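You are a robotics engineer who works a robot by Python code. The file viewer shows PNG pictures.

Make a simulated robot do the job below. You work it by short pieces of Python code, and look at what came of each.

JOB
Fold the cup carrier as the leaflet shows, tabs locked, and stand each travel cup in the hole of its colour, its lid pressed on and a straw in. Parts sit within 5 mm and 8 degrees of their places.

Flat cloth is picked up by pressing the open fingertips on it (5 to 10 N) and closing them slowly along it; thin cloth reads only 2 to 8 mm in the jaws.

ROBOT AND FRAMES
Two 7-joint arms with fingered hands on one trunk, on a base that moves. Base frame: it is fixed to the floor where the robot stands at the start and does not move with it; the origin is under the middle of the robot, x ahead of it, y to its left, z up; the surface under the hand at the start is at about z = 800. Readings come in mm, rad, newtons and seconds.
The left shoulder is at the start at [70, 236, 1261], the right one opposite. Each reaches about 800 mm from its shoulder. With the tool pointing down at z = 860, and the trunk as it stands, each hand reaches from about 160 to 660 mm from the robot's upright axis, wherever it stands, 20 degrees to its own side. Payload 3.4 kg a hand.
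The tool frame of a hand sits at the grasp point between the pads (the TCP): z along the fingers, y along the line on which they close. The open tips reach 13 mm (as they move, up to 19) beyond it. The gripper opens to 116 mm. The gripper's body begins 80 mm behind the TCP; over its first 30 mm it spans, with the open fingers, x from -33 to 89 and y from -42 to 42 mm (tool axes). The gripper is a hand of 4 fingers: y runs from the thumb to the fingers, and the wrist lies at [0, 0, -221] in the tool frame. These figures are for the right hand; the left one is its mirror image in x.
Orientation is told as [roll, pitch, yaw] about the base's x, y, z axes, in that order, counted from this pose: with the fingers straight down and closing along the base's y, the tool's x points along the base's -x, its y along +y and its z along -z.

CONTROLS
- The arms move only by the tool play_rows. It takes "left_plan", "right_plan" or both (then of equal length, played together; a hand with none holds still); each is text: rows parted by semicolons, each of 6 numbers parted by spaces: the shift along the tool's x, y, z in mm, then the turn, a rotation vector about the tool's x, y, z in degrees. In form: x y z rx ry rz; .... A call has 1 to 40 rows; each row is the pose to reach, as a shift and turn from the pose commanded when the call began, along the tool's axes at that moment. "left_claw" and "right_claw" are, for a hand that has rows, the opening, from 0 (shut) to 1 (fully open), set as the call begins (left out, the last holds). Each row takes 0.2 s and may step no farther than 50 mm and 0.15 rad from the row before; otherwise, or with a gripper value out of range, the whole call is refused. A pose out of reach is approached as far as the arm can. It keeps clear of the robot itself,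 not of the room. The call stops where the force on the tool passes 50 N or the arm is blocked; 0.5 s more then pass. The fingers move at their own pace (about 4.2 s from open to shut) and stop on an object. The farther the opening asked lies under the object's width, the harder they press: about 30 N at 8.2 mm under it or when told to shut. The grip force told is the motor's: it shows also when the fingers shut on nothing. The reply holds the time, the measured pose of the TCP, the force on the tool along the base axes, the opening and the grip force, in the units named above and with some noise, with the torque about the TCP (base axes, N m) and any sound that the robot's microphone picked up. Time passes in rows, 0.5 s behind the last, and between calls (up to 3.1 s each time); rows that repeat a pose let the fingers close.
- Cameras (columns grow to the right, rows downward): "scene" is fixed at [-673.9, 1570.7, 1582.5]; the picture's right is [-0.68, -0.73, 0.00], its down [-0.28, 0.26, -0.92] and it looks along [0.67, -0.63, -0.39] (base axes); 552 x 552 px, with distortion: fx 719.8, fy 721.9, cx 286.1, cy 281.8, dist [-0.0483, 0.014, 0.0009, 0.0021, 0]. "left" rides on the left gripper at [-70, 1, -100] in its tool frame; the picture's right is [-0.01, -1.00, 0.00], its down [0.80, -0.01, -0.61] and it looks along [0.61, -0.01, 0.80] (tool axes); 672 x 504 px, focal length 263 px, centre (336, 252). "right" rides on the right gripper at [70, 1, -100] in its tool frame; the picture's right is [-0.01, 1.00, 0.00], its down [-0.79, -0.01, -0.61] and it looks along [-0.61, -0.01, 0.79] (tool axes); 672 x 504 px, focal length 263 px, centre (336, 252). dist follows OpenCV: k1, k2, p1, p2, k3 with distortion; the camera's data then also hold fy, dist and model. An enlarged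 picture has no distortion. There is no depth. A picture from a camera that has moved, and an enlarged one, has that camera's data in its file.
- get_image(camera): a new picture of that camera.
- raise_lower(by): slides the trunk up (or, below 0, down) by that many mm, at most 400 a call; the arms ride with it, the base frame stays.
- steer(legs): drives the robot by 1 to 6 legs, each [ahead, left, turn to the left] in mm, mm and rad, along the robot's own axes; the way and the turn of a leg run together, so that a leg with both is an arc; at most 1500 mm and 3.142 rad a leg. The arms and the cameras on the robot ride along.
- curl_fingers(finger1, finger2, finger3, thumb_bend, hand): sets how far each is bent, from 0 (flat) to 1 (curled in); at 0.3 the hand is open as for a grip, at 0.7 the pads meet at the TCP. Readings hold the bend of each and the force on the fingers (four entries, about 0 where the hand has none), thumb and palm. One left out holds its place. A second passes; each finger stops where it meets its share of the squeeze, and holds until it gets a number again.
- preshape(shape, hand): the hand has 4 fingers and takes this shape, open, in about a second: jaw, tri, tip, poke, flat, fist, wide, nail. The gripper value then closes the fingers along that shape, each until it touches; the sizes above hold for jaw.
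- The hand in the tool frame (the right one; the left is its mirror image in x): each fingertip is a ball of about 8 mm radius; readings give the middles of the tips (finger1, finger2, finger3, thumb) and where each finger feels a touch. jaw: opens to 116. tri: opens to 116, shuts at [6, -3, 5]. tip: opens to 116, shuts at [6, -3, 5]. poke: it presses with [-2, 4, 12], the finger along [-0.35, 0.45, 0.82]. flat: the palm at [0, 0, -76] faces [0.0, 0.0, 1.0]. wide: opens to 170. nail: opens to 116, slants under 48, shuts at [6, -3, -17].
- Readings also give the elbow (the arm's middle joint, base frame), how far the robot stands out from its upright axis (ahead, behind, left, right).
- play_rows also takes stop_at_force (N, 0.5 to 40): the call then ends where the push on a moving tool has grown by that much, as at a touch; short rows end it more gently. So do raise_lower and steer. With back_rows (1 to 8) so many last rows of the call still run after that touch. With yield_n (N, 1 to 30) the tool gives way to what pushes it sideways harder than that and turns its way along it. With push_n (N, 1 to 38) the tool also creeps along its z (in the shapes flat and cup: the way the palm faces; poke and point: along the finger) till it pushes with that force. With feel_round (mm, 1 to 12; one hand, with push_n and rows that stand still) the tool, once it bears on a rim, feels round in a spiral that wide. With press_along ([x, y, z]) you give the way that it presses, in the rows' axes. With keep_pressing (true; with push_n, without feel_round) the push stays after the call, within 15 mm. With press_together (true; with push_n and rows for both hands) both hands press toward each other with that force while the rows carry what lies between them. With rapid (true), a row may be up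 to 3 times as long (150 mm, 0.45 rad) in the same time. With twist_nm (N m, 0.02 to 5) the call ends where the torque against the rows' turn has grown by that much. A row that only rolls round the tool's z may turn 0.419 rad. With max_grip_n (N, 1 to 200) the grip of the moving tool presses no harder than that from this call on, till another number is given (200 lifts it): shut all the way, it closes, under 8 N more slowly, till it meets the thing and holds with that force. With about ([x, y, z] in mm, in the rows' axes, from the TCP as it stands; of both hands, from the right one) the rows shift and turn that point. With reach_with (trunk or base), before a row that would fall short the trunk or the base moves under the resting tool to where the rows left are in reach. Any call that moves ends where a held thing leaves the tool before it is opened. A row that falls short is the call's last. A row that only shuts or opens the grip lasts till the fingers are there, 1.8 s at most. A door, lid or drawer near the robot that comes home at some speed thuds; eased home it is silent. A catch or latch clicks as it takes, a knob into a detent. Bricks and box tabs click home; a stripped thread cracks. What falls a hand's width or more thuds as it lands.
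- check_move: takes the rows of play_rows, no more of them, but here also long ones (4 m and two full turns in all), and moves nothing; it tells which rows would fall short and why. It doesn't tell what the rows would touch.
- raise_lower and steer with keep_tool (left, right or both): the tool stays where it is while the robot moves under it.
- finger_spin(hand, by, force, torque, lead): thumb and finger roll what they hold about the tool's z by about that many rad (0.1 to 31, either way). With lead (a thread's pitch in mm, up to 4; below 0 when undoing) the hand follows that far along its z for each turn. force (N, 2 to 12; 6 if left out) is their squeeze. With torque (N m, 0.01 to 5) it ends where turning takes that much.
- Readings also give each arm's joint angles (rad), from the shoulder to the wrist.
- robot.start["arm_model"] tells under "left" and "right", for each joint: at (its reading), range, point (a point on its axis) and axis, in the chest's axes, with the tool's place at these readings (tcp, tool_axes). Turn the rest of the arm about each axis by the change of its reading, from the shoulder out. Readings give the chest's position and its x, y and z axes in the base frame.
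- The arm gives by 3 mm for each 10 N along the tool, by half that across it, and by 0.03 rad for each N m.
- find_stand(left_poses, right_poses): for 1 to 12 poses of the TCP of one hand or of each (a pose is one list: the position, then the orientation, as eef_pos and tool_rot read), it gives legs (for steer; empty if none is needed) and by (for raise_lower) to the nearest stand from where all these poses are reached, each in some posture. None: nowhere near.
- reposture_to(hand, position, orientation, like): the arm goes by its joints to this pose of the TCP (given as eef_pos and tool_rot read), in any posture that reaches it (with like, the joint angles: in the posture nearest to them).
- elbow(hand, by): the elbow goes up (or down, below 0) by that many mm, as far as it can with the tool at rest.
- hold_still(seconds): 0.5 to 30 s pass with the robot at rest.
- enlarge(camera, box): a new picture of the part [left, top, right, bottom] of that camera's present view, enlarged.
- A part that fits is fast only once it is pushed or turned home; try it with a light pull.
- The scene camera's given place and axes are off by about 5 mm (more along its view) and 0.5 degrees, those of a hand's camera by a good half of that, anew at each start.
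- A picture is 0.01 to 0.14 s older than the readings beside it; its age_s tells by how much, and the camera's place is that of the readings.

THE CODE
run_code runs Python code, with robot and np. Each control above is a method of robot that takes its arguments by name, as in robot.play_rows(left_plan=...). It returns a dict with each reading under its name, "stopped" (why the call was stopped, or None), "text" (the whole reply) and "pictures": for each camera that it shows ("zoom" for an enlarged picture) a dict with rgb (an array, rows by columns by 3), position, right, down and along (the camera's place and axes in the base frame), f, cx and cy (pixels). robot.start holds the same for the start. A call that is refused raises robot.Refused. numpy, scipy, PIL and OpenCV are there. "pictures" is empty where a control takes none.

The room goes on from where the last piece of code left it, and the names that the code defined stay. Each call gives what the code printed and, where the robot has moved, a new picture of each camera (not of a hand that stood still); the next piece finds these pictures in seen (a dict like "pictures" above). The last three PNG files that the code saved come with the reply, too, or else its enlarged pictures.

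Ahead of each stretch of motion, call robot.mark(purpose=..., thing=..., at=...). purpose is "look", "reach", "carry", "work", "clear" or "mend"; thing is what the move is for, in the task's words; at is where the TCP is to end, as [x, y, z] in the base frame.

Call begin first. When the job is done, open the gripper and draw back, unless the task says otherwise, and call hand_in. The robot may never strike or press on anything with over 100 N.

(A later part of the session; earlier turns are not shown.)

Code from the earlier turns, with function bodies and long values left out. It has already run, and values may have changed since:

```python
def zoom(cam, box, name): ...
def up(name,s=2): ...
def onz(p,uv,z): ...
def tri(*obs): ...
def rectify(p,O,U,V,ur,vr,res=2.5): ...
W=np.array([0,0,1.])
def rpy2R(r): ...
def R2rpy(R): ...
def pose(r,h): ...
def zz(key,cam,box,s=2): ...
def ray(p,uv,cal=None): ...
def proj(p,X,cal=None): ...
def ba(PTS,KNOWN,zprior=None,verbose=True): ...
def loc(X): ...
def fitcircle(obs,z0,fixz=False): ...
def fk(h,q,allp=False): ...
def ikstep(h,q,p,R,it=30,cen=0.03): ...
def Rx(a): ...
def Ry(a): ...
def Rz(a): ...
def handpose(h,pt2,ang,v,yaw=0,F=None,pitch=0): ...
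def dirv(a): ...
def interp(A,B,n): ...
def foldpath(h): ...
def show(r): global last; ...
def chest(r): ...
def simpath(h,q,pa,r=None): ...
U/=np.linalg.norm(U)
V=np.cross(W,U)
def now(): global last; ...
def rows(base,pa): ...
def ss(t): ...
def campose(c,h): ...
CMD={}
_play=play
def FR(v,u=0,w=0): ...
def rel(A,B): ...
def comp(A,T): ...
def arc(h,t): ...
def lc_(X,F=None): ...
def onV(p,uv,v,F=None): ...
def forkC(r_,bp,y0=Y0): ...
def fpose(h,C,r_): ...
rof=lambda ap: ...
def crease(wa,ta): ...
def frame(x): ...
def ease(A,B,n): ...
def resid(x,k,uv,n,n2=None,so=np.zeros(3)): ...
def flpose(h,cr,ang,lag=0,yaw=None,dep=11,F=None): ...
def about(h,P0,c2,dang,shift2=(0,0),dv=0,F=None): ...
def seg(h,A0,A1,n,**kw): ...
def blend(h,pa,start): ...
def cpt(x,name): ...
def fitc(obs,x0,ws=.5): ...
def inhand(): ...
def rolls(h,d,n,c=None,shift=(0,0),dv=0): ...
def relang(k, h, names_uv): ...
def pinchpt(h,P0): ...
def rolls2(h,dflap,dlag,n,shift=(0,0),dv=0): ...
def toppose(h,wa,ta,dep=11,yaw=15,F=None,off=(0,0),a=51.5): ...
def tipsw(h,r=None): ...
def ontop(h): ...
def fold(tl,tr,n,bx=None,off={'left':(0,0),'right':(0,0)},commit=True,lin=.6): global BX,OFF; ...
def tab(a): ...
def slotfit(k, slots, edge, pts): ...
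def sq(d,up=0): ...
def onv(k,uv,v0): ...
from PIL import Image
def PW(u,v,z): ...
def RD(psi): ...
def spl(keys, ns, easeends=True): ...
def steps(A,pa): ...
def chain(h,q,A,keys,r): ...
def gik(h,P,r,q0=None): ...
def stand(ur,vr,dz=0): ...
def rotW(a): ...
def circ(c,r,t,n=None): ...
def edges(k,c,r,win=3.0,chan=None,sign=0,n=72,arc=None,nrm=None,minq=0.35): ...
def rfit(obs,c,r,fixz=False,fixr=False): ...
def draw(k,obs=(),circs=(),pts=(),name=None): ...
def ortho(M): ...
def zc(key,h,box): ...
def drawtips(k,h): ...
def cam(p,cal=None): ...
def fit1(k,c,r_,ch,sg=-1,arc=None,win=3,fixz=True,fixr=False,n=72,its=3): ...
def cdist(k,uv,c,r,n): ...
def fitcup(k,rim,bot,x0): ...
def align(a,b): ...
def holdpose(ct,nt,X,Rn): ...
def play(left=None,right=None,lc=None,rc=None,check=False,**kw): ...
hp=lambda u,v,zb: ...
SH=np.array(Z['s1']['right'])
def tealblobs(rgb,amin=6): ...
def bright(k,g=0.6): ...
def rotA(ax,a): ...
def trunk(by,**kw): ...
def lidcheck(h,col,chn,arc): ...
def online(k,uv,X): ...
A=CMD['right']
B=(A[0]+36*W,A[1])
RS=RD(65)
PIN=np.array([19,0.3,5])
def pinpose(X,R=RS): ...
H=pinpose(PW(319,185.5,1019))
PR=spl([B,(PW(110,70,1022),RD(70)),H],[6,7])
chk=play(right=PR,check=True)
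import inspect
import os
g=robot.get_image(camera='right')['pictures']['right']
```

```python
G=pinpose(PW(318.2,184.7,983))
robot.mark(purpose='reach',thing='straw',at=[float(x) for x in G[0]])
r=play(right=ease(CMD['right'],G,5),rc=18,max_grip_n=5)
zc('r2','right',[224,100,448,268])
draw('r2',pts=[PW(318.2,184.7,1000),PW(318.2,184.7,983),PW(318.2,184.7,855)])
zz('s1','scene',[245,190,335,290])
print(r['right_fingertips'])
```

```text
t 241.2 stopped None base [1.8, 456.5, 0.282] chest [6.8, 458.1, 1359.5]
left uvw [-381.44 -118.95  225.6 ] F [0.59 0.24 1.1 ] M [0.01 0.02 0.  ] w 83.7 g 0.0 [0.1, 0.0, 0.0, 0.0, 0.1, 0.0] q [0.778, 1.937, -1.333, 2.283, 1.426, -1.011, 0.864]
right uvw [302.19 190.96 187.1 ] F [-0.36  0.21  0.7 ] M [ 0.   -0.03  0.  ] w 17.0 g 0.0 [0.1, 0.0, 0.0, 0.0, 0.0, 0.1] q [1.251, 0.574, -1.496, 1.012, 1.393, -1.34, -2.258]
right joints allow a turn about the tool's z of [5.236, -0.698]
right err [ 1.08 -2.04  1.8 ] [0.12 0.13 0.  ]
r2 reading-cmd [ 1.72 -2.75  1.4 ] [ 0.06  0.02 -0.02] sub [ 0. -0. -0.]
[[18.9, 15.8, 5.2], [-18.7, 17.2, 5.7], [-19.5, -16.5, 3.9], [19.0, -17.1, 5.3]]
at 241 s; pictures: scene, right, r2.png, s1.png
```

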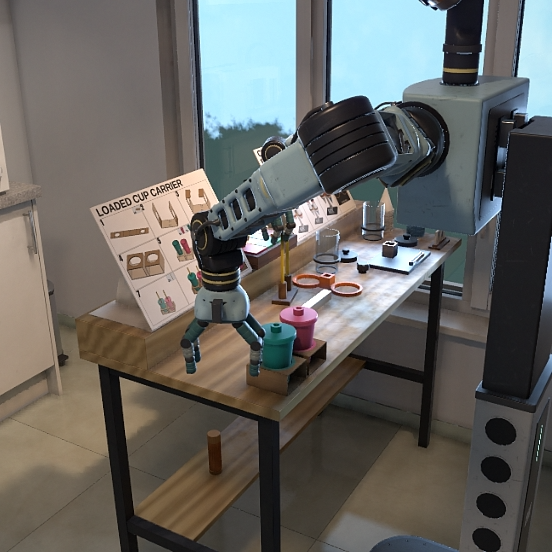

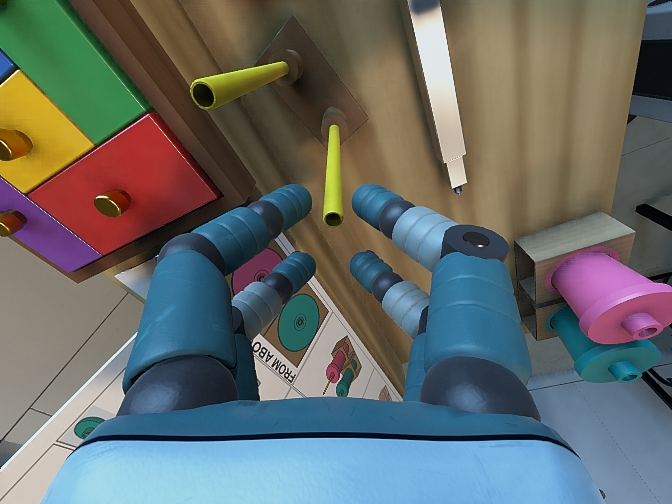

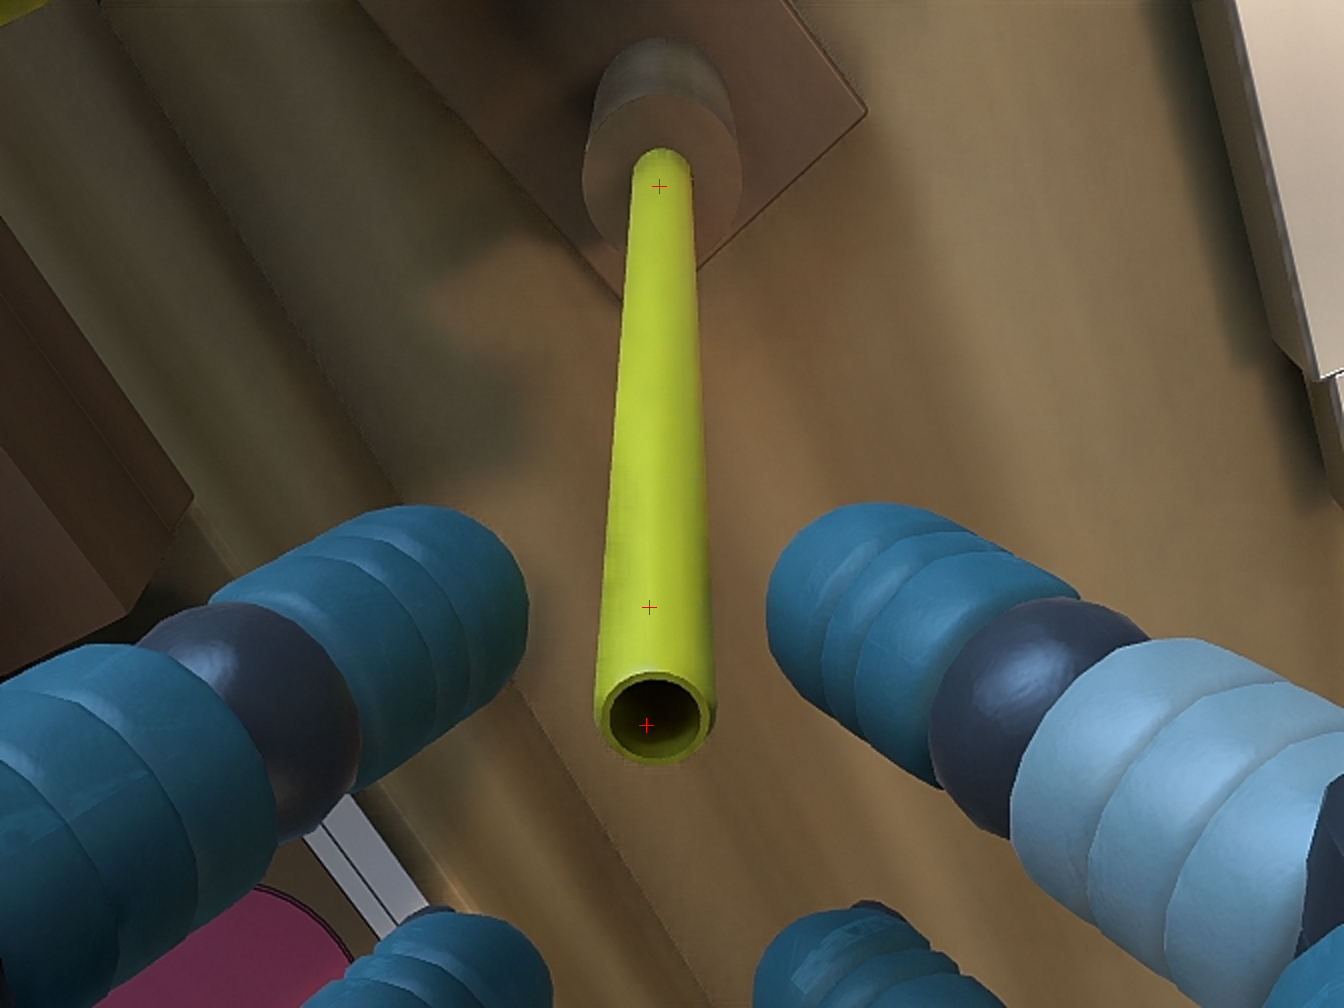

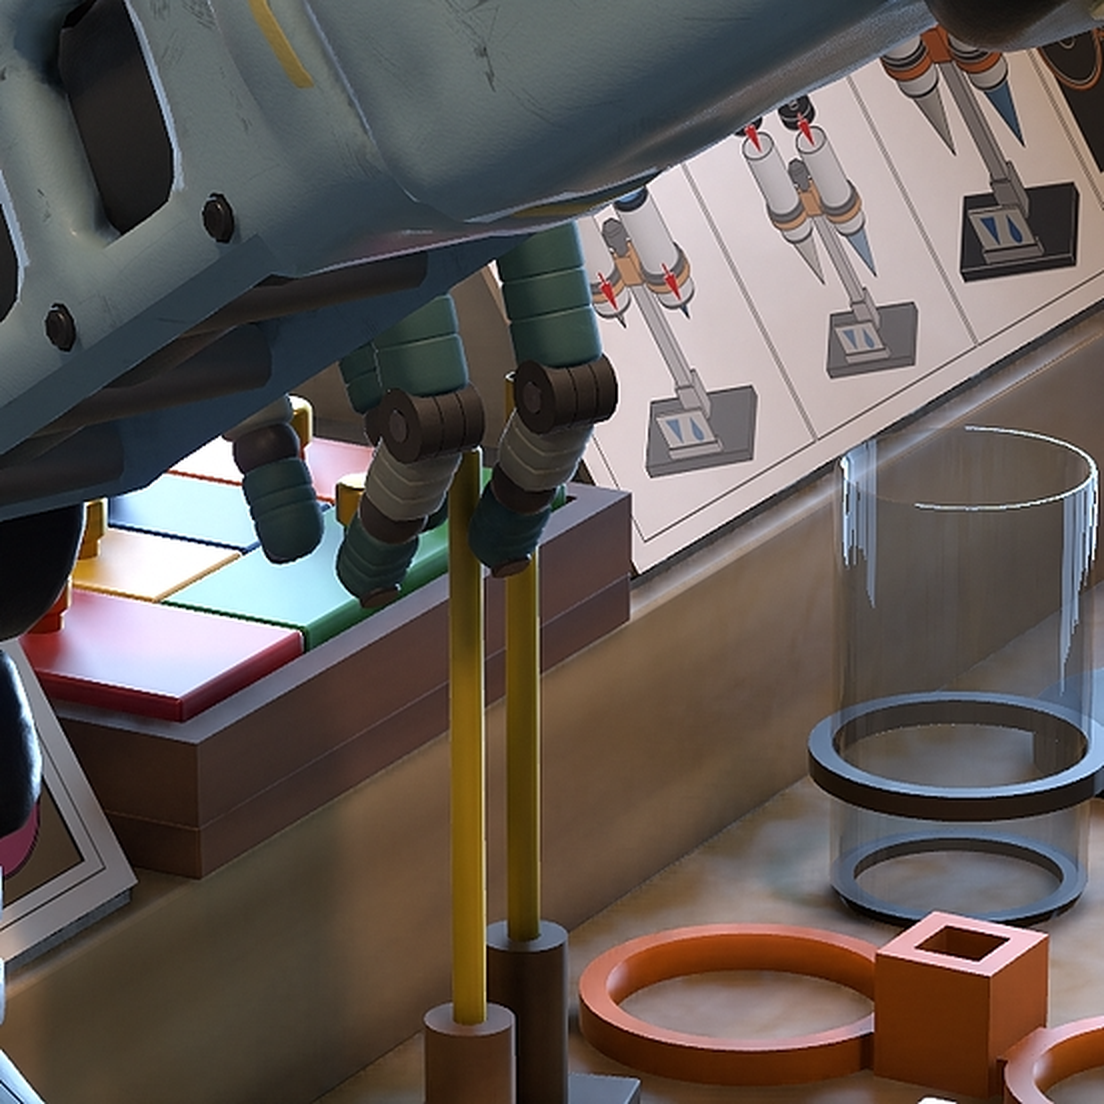

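```python
r=play(right=[G]*2,rc=0,max_grip_n=6)
print(r['text'])
zc('r3','right',[224,100,448,268])
zz('s1','scene',[245,190,335,290])
```

```text
t 242.7 stopped None base [1.8, 456.5, 0.282] chest [6.7, 458.1, 1359.5]
left uvw [-381.44 -118.95  225.6 ] F [-0.19 -0.99  0.5 ] M [0.01 0.04 0.  ] w 83.7 g 0.1 [0.0, 0.1, 0.0, 0.1, 0.0, 0.0] q [0.778, 1.937, -1.333, 2.283, 1.426, -1.011, 0.864]
right uvw [302.38 190.9  186.6 ] F [ 0.58 -0.17 -0.2 ] M [-0.01 -0.02 -0.03] w 0.0 g 6.2 [6.5, 0.0, 0.1, 0.0, 6.7, 0.0] q [1.251, 0.572, -1.496, 1.012, 1.393, -1.34, -2.258]
left_mean force [-0.13, 0.29, 0.06]
right_mean force [0.02, -0.15, 0.14]
right_touch [[18.7, 3.5, 4.9], None, None, [17.6, -2.2, 4.7]]
right joints allow a turn about the tool's z of [5.236, -0.698]
right err [ 1.27 -2.1   1.3 ] [0.12 0.13 0.  ]
time_s: 242.7
left_eef_pos: [145.7, 940.2, 1028.3]
left_tool_rot: [0.001, 0.0, -0.844]
left_ft_force: [-1.0, -0.1, 0.5]
left_mean force: [-0.13, 0.29, 0.06]
left_moment: [0.04, 0.0, 0.0]
left_width: 83.7
left_finger_force: 0.1
left_shape: jaw
left_bend: [0.41, 0.41, 0.41, 0.42]
left_finger forces: [0.0, 0.1, 0.0, 0.1, 0.0, 0.0]
left_fingertips: [[-18.2, 49.5, 5.2], [18.7, 49.9, 5.4], [19.3, -50.4, 5.4], [-18.8, -50.1, 4.0]]
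left_joint angles: [0.778, 1.937, -1.333, 2.283, 1.426, -1.011, 0.864]
left_elbow: [-115.6, 943.5, 1416.2]
right_eef_pos: [637.3, 372.8, 989.3]
right_tool_rot: [-0.001, -0.003, 1.423]
right_ft_force: [0.0, -0.6, -0.2]
right_mean force: [0.02, -0.15, 0.14]
right_moment: [-0.02, 0.0, -0.03]
right_width: 0.0
right_finger_force: 6.2
right_shape: jaw
right_bend: [0.68, 0.71, 0.71, 0.7]
right_finger forces: [6.5, 0.0, 0.1, 0.0, 6.7, 0.0]
right_fingertips: [[19.0, 10.1, 5.5], [-19.1, 5.7, 3.8], [-19.4, -6.4, 4.3], [19.6, -8.5, 5.3]]
right_touch: [[18.7, 3.5, 4.9], -, -, [17.6, -2.2, 4.7]]
right_joint angles: [1.251, 0.572, -1.496, 1.012, 1.393, -1.34, -2.258]
right_elbow: [397.2, 196.5, 1284.8]
right joints allow a turn about the tool's z of: [5.236, -0.698]
trunk travel left (down, up): [-867.0, 73.0]
robot x, y, heading: [1.8, 456.5, 0.282]
stands out: [640.0, 263.0, 565.0, 423.0]
chest position: [6.7, 458.1, 1359.5]
chest axes: [[0.9596, 0.2814, -0.0021], [-0.2814, 0.9596, -0.0008], [0.0018, 0.0013, 1.0]]
r3 reading-cmd [ 1.81 -2.78  0.9 ] [ 0.05  0.01 -0.03] sub [-0. -0.  0.]
at 243 s; pictures: scene, right, r3.png, s1.png
```

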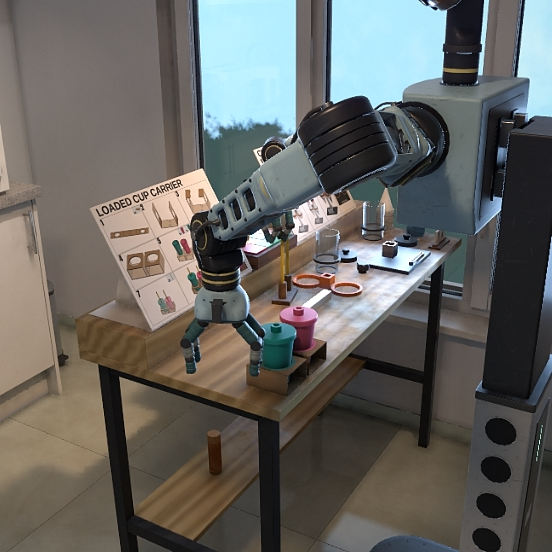

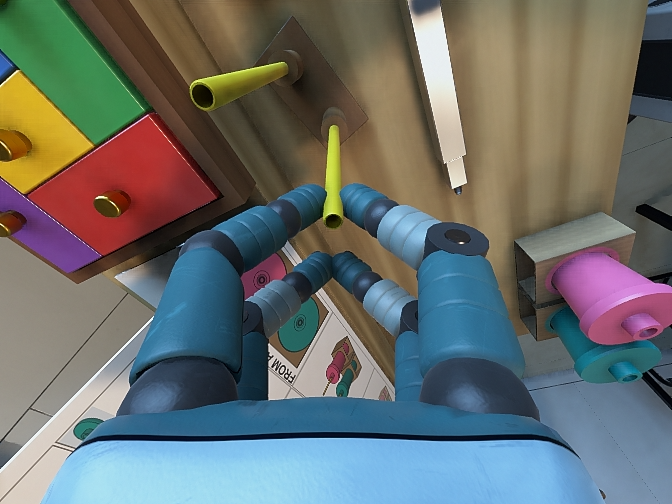

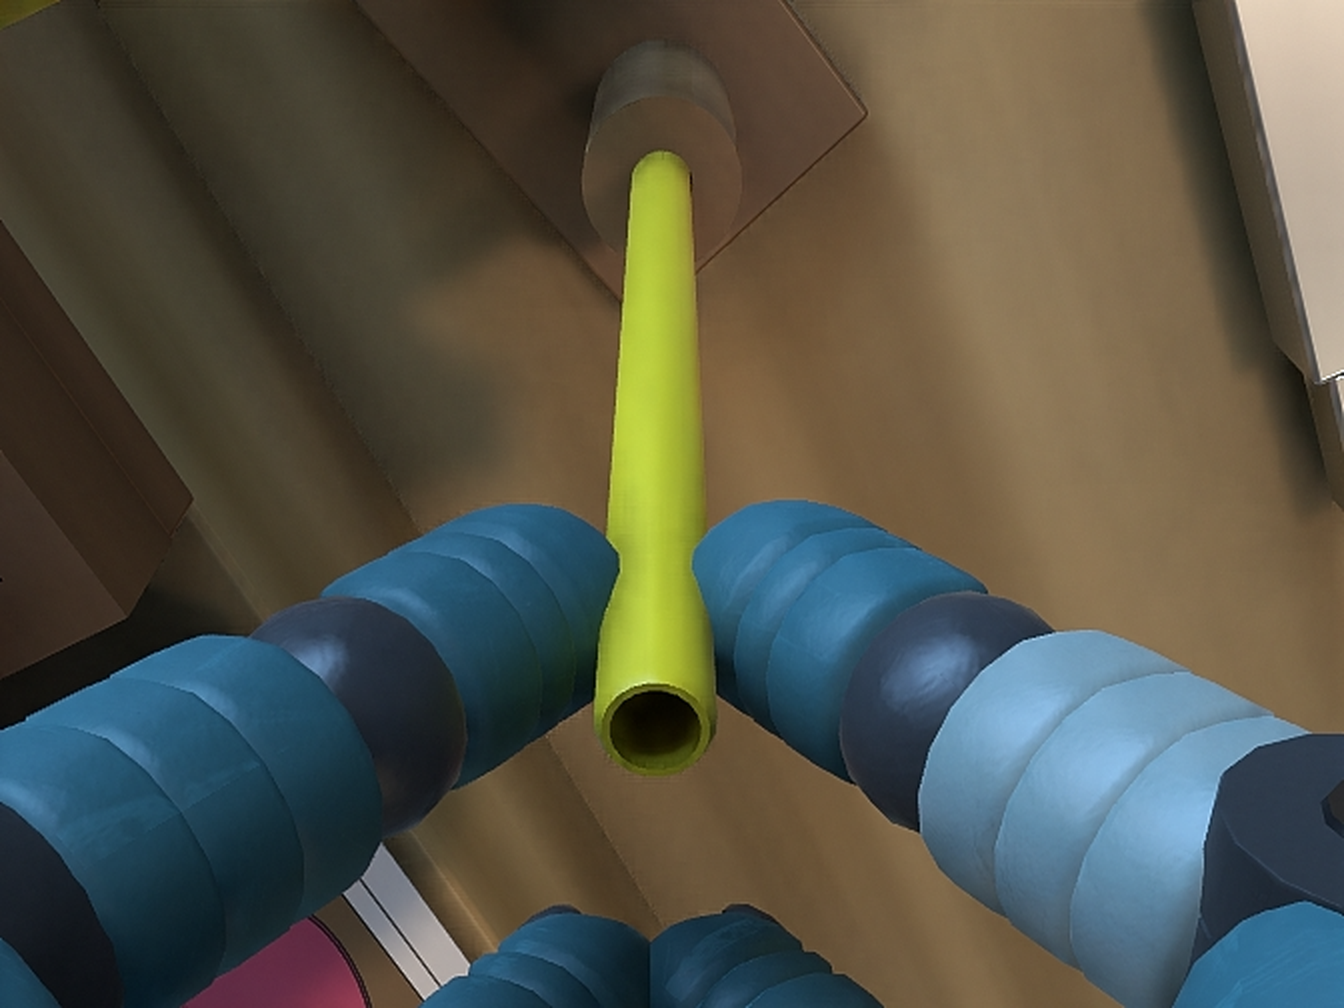

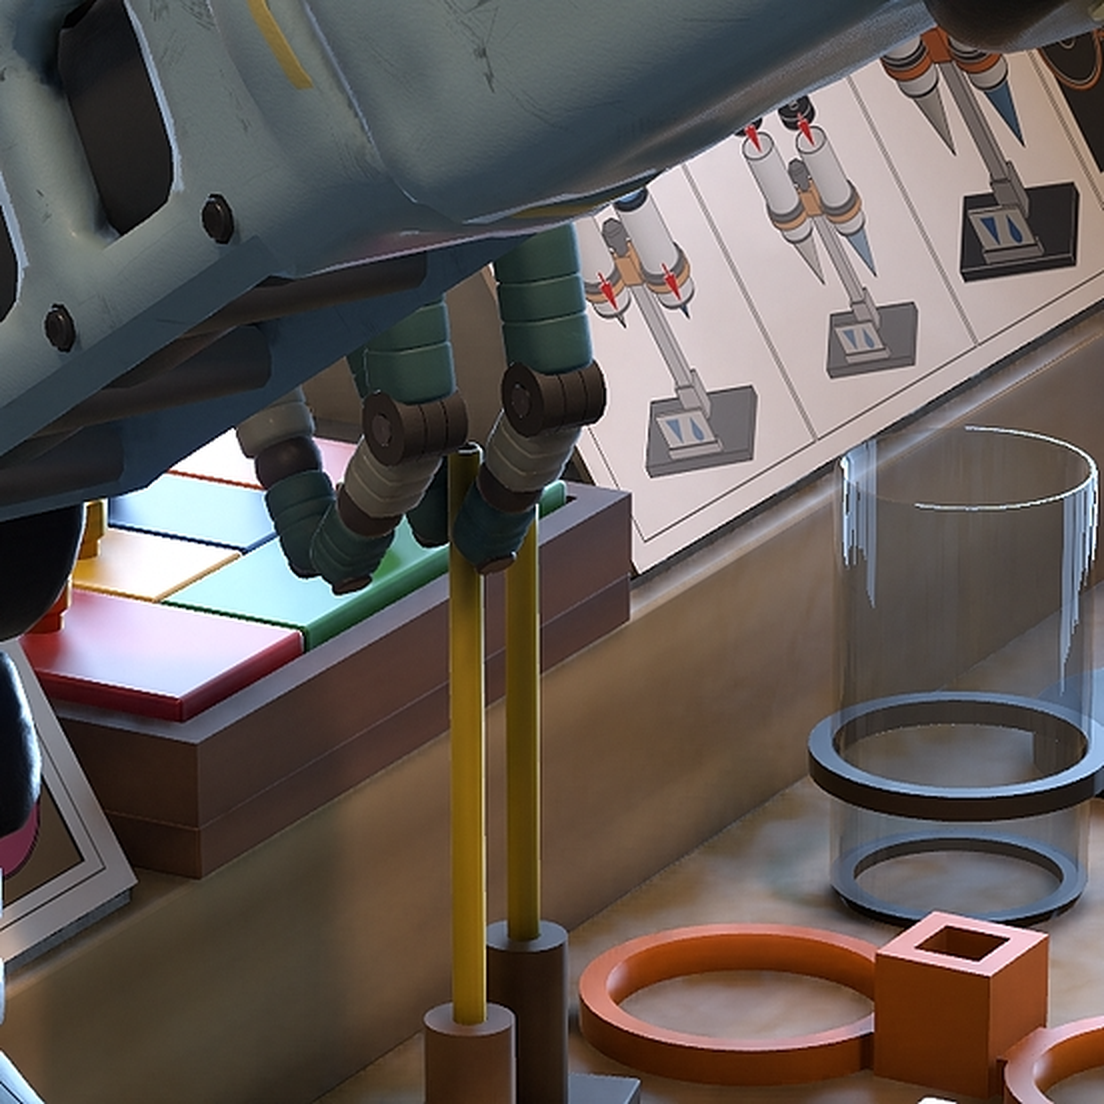

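```python
L1=pinpose(PW(318.2,184.7,1053))
TE=pinpose(PW(-55.3,-19.8,1130))
robot.mark(purpose='carry',thing='straw',at=[float(x) for x in TE[0]])
r=play(right=interp(G,L1,14),stop_at_force=4)
print(r['right_fingertips'],r.get('right_touch'))
zc('r4','right',[224,100,448,268])
zz('s1','scene',[235,200,345,320])
```

```text
t 246.0 stopped None base [1.8, 456.5, 0.282] chest [6.8, 458.1, 1359.5]
left uvw [-381.41 -118.85  225.6 ] F [ 0.94 -0.7  -0.3 ] M [ 0.    0.01 -0.01] w 83.7 g 0.0 [0.1, 0.0, 0.0, 0.0, 0.1, 0.0] q [0.778, 1.937, -1.333, 2.283, 1.426, -1.011, 0.864]
right uvw [300.45 190.74 256.8 ] F [-0.07 -0.6   0.2 ] M [-0.02  0.03 -0.01] w 0.0 g 6.0 [6.5, 0.0, 0.0, 0.1, 6.4, 0.0] q [1.347, 0.637, -1.443, 1.136, 1.41, -1.485, -2.213]
right_touch [[19.3, 4.6, 5.6], None, None, [18.1, -3.1, 5.2]]
right joints allow a turn about the tool's z of [5.236, -0.698]
right err [-0.65 -2.26  1.5 ] [0.12 0.13 0.  ]
[[19.0, 10.1, 5.5], [-19.1, 5.7, 3.8], [-19.4, -6.4, 4.3], [19.6, -8.5, 5.3]] [[19.3, 4.6, 5.6], None, None, [18.1, -3.1, 5.2]]
r4 reading-cmd [ 0.45 -2.79  0.  ] [ 0.15 -0.02 -0.06] sub [-0. -0.  0.]
at 246 s; pictures: scene, right, r4.png, s1.png
```

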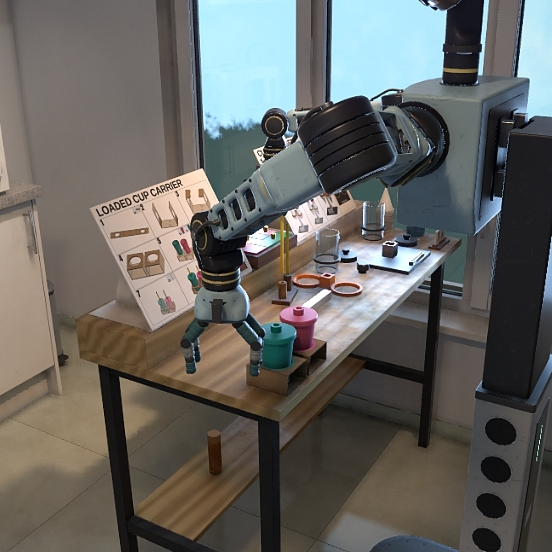

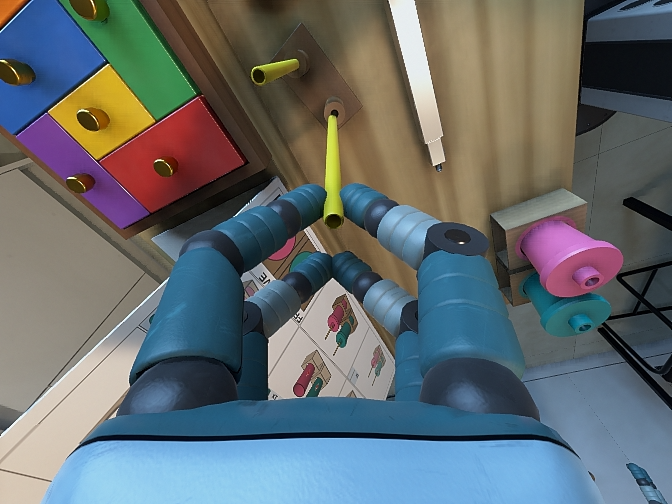

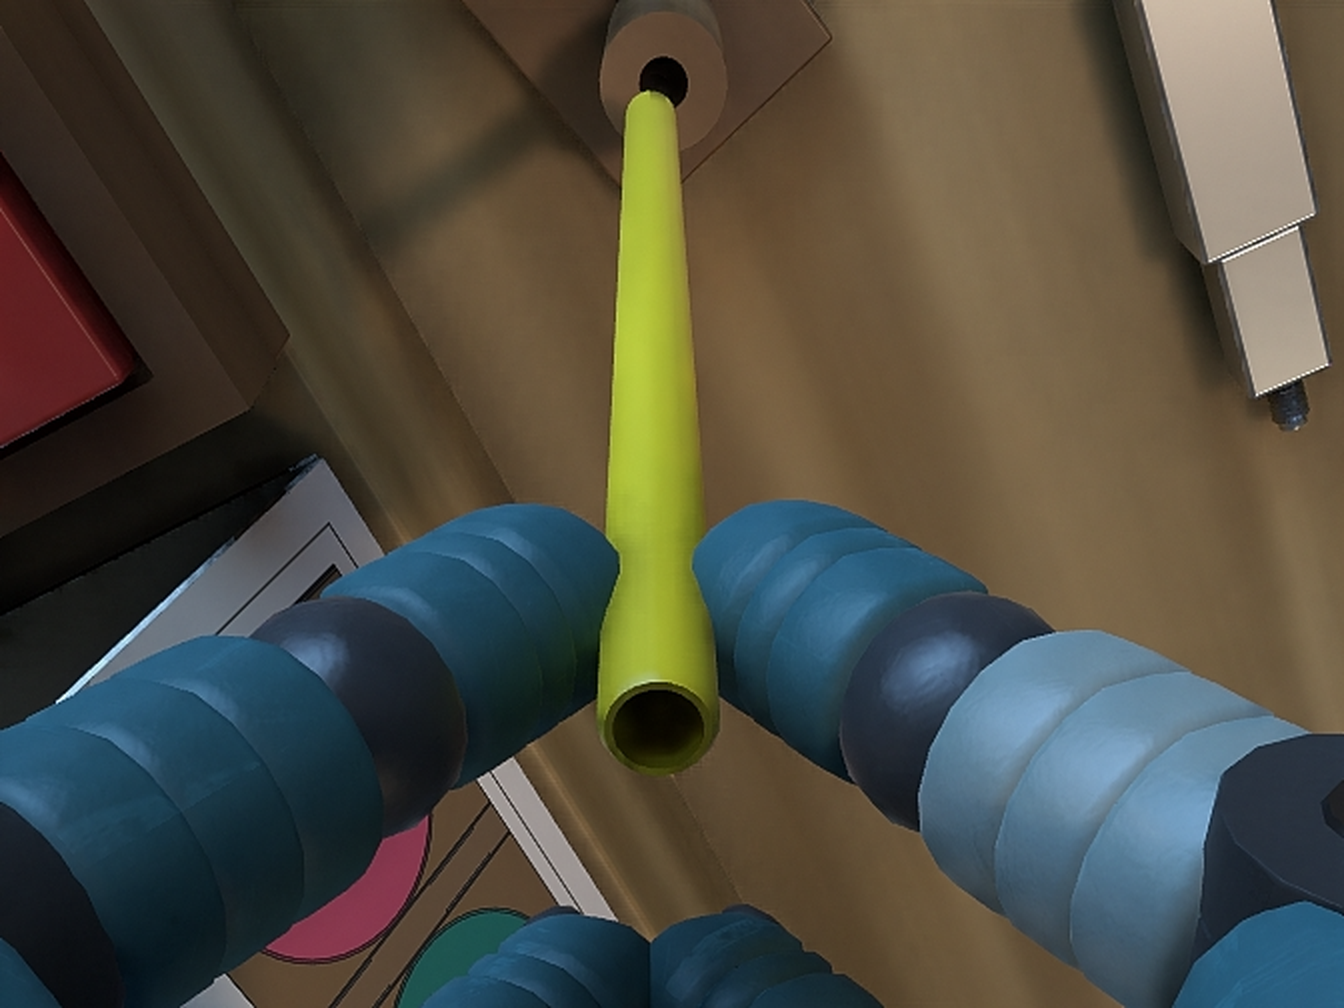

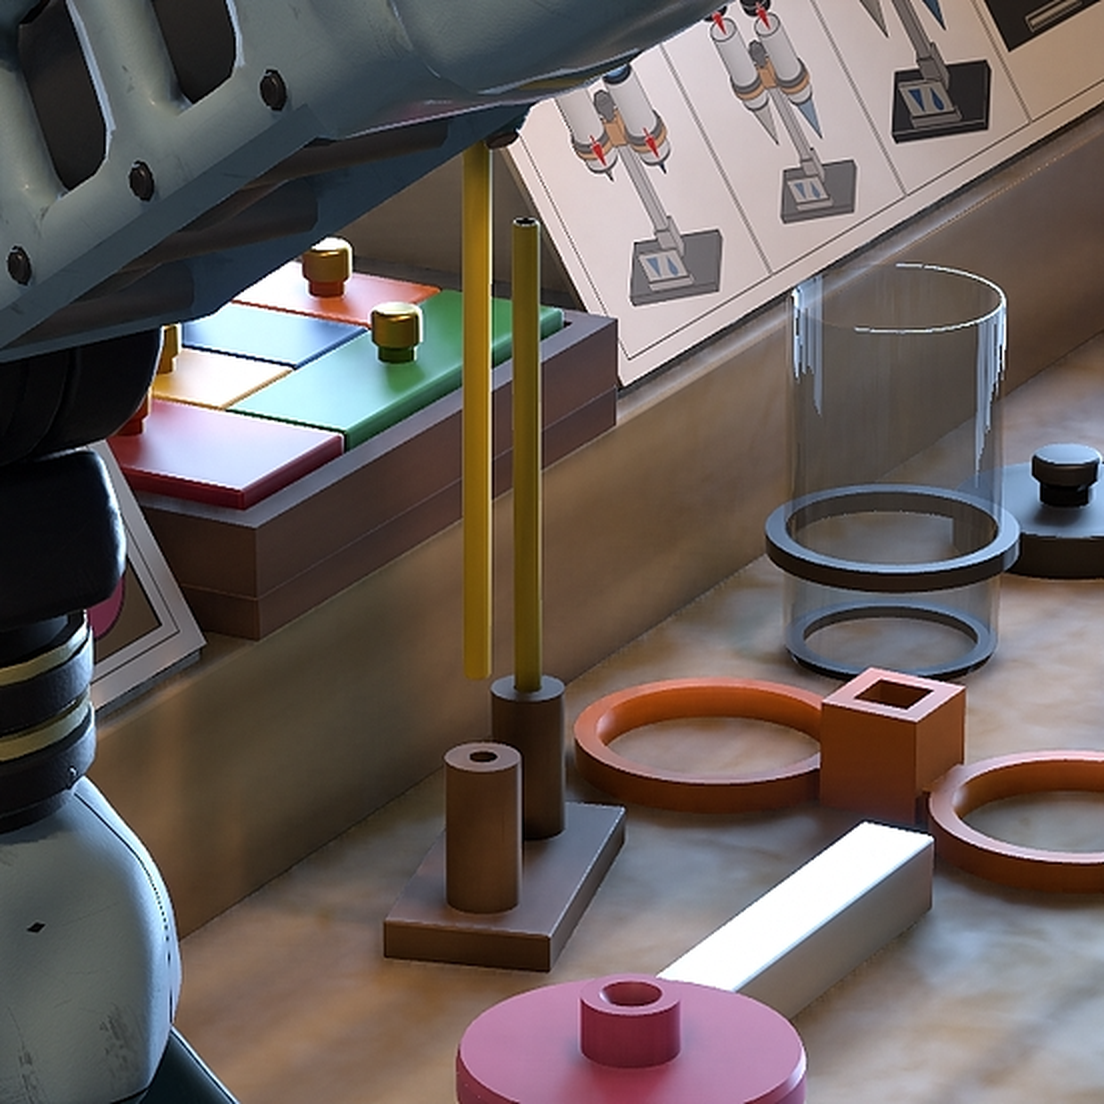

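```python
a=online('s1',(478,673),PW(319,183,880)); b=online('s1',(484,757),PW(319,183,855)); print(loc(a),loc(b))
TE=pinpose(PW(-55.3,-19.8,1120))
keys=[CMD['right'],pinpose(PW(250,150,1118)),pinpose(PW(60,45,1136)),TE]
pa=spl(keys,[5,6,7]); print(steps(CMD['right'],pa))
Q,E=simpath('right',np.array(last['right_joint angles']),pa+interp(TE,pinpose(PW(-55.3,-19.8,975)),5)); print(Q[::2],E.max(0))
play(right=pa,check=True)
```

```text
[318.66 183.58  80.01] [319.46 182.22  53.85]
(np.float64(42.39042709332546), np.float64(2.760420129160619e-17))
[[ 1.34  0.61 -1.4   1.12  1.38 -1.51 -2.21]
 [ 1.34  0.62 -1.33  1.24  1.36 -1.61 -2.11]
 [ 1.34  0.6  -1.27  1.37  1.35 -1.7  -1.98]
 [ 1.32  0.53 -1.25  1.49  1.34 -1.75 -1.8 ]
 [ 1.32  0.39 -1.26  1.58  1.34 -1.78 -1.58]
 [ 1.33  0.25 -1.29  1.59  1.34 -1.79 -1.42]
 [ 1.34  0.12 -1.33  1.56  1.33 -1.78 -1.32]
 [ 1.34 -0.   -1.36  1.51  1.32 -1.76 -1.25]
 [ 1.34 -0.09 -1.39  1.46  1.31 -1.74 -1.21]
 [ 1.3  -0.09 -1.44  1.44  1.28 -1.69 -1.21]
 [ 1.2  -0.09 -1.52  1.39  1.2  -1.59 -1.24]
 [ 1.1  -0.11 -1.58  1.29  1.11 -1.49 -1.29]] 1.5431373170334458e-06
every row is in reach
right fingertips at the last pose, as now bent (base frame): [[321.0, 656.0, 1120.0], [331.0, 693.0, 1121.0], [343.0, 692.0, 1121.0], [340.0, 654.0, 1120.0]]
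at 246 s; pictures: scene
```

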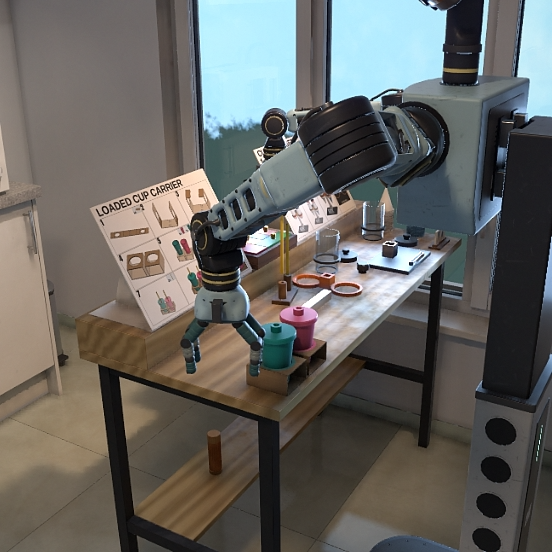

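```python
TE=pinpose(PW(-55.8,-21.0,1116))
keys=[CMD['right'],pinpose(PW(250,150,1116)),pinpose(PW(60,45,1132)),TE]
pa=spl(keys,[5,6,7]); print(steps(CMD['right'],pa))
r=play(right=pa)
zc('r5','right',[280,70,392,154])
zz('s2','scene',[255,290,315,350])
```

```text
(np.float64(42.35235525920584), np.float64(2.760420129160619e-17))
t 250.1 stopped None base [1.8, 456.5, 0.282] chest [6.3, 458.9, 1358.5]
left uvw [-381.82 -118.83  225.4 ] F [ 0.5   0.27 -0.8 ] M [0.04 0.02 0.01] w 83.7 g 0.0 [0.0, 0.0, 0.0, 0.1, 0.0, 0.0] q [0.78, 1.937, -1.328, 2.286, 1.428, -1.018, 0.867]
right uvw [-74.03 -14.18 317.5 ] F [-0.36  0.21 -0.1 ] M [ 0.01 -0.01 -0.01] w 0.0 g 5.4 [6.4, 0.0, 0.1, 0.0, 6.5, 0.0] q [1.449, -0.077, -1.503, 1.477, 1.438, -1.639, -1.164]
right_touch [[19.2, 3.7, 5.1], None, None, [17.7, -2.5, 5.0]]
right joints allow a turn about the tool's z of [4.189, -1.745]
right err [-1.13 -1.48 -0.8 ] [ 0.16 -0.33 -0.05]
r5 reading-cmd [ 0.61 -1.27 -1.  ] [ 0.13 -0.39  0.01] sub [ 0.  0. -0.]
at 250 s; pictures: scene, right, r5.png, s2.png
```

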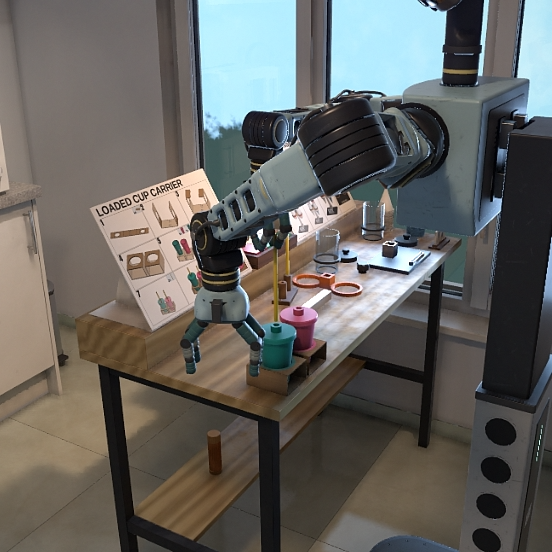

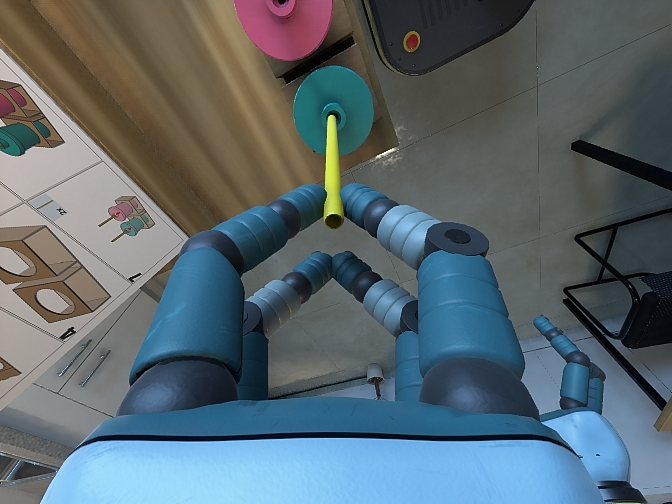

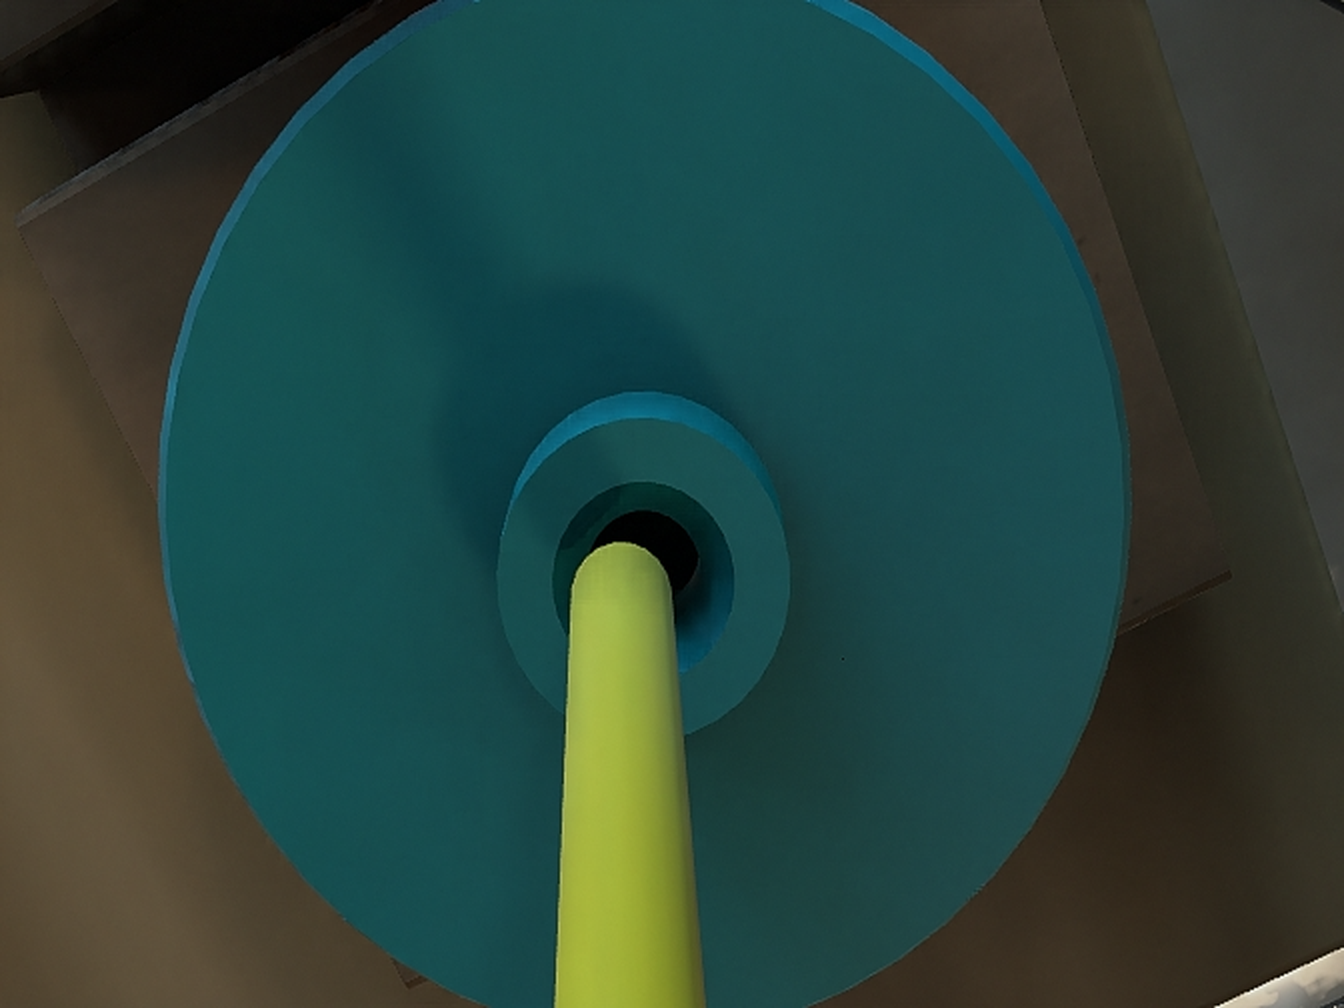

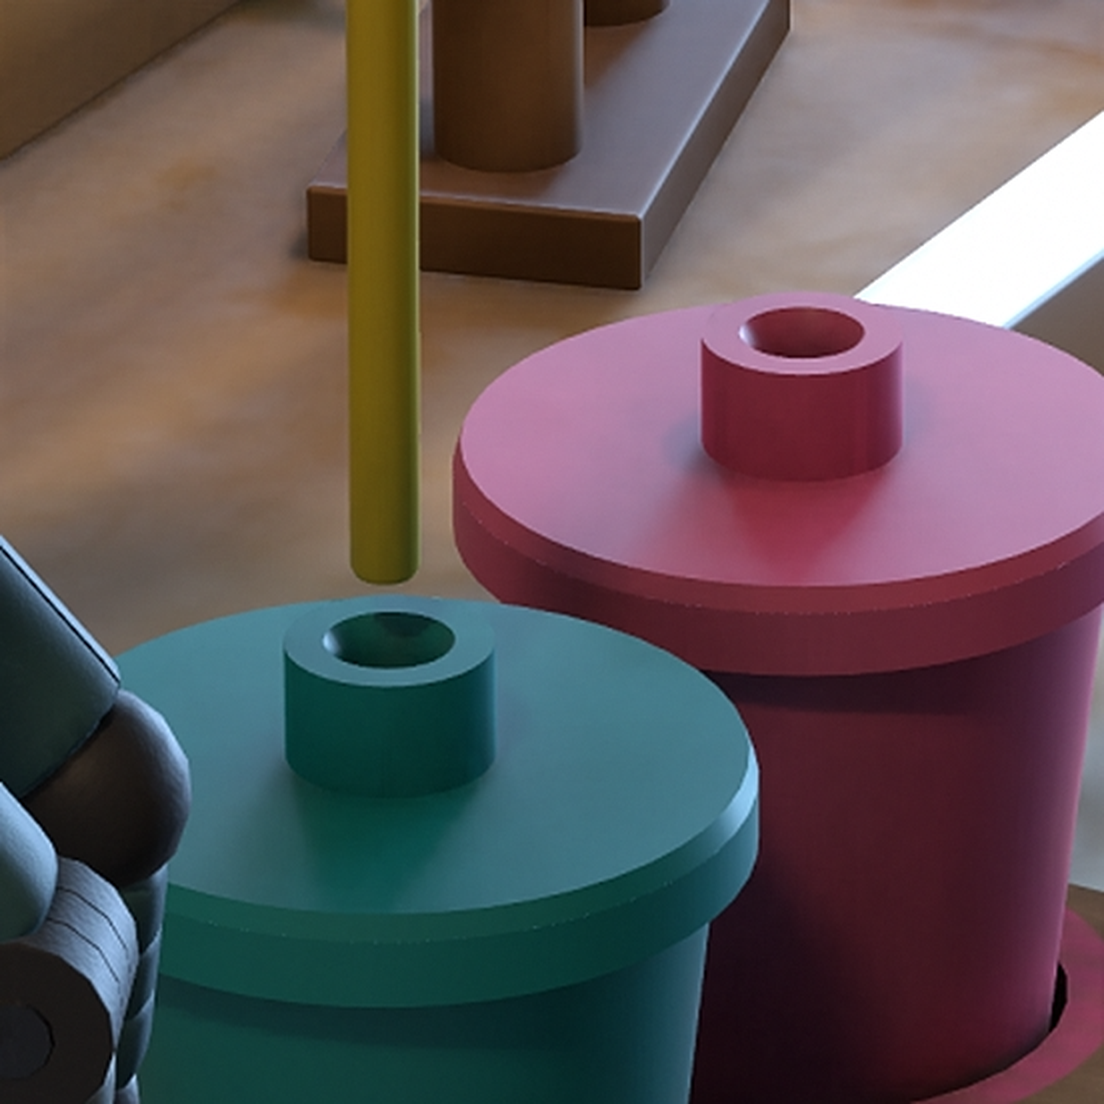

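```python
sp=onz('r5',(643.5,581),936); st=onz('r5',(621.5,597),944); tp=onz('r4',(658,727),1053+16)
print(loc(sp),loc(st),loc(sp)-loc(st),(sp-st)@SH, loc(tp)-loc(PW(318.2,184.7,1053)))
a=online('s2',(385,571),PW(-55,-22,943)); b=online('s2',(389.5,640),PW(-55,-22,935)); print(loc(a),loc(b),(b-a)@SH)
```

```text
[-55.41 -20.37 133.3 ] [-54.41 -18.96 141.3 ] [-1.   -1.41 -8.  ] 0.7056362078618831 [-0.88 -0.39 16.  ]
[-55.41 -21.32 141.28] [-55.18 -21.69 132.65] 0.42980167756798054
at 250 s; pictures: none, as the robot has not moved
```

```python
A1=pinpose(PW(-56.9,-22.3,1111)); A2=pinpose(PW(-55.7,-20.6,973))
robot.mark(purpose='work',thing='straw into the teal lid',at=[float(x) for x in A2[0]])
pa=[A1]+interp(A1,A2,28)
r=play(right=pa,stop_at_force=3)
print(loc(CMD['right'][0]+RS@PIN)+[0,0,802.7])
zc('r6','right',[224,100,448,268])
zz('s2','scene',[240,270,340,400])
```

```text
t 256.7 stopped stopped in row 29 (right hand): the force on the tool changed by as much as was asked; the commanded pose now lies on the row's line, as far along as the tool got base [1.8, 456.5, 0.282] chest [6.2, 459.2, 1359.9]
left uvw [-381.86 -118.61  225.3 ] F [0.15 0.16 0.3 ] M [-0.01  0.01  0.01] w 83.7 g 0.1 [0.0, 0.0, 0.0, 0.1, 0.0, 0.0] q [0.777, 1.932, -1.332, 2.283, 1.421, -1.012, 0.871]
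right uvw [-71.88 -13.98 181.  ] F [-0.45  0.24  1.9 ] M [-0.02 -0.06 -0.02] w 0.0 g 6.2 [8.0, 0.1, 0.0, 0.0, 8.1, 0.1] q [1.227, -0.106, -1.707, 1.325, 1.253, -1.401, -1.225]
right_touch [[19.2, 3.8, 5.0], None, None, [17.5, -4.3, 4.6]]
right joints allow a turn about the tool's z of [4.538, -1.745]
stopped in row 29 (right hand) the force on the tool changed by as much as was asked; the commanded pose now lies on the row's line, as far along as the tool got
right err [ 0.91 -1.69  5.7 ] [ 0.16 -0.33 -0.05]
[-55.75 -20.67 978.67]
r6 reading-cmd [-0.49 -1.29 -0.57] [ 0.07 -0.32 -0.05] sub [-0.  0. -0.]
at 257 s; pictures: scene, right, r6.png, s2.png
```

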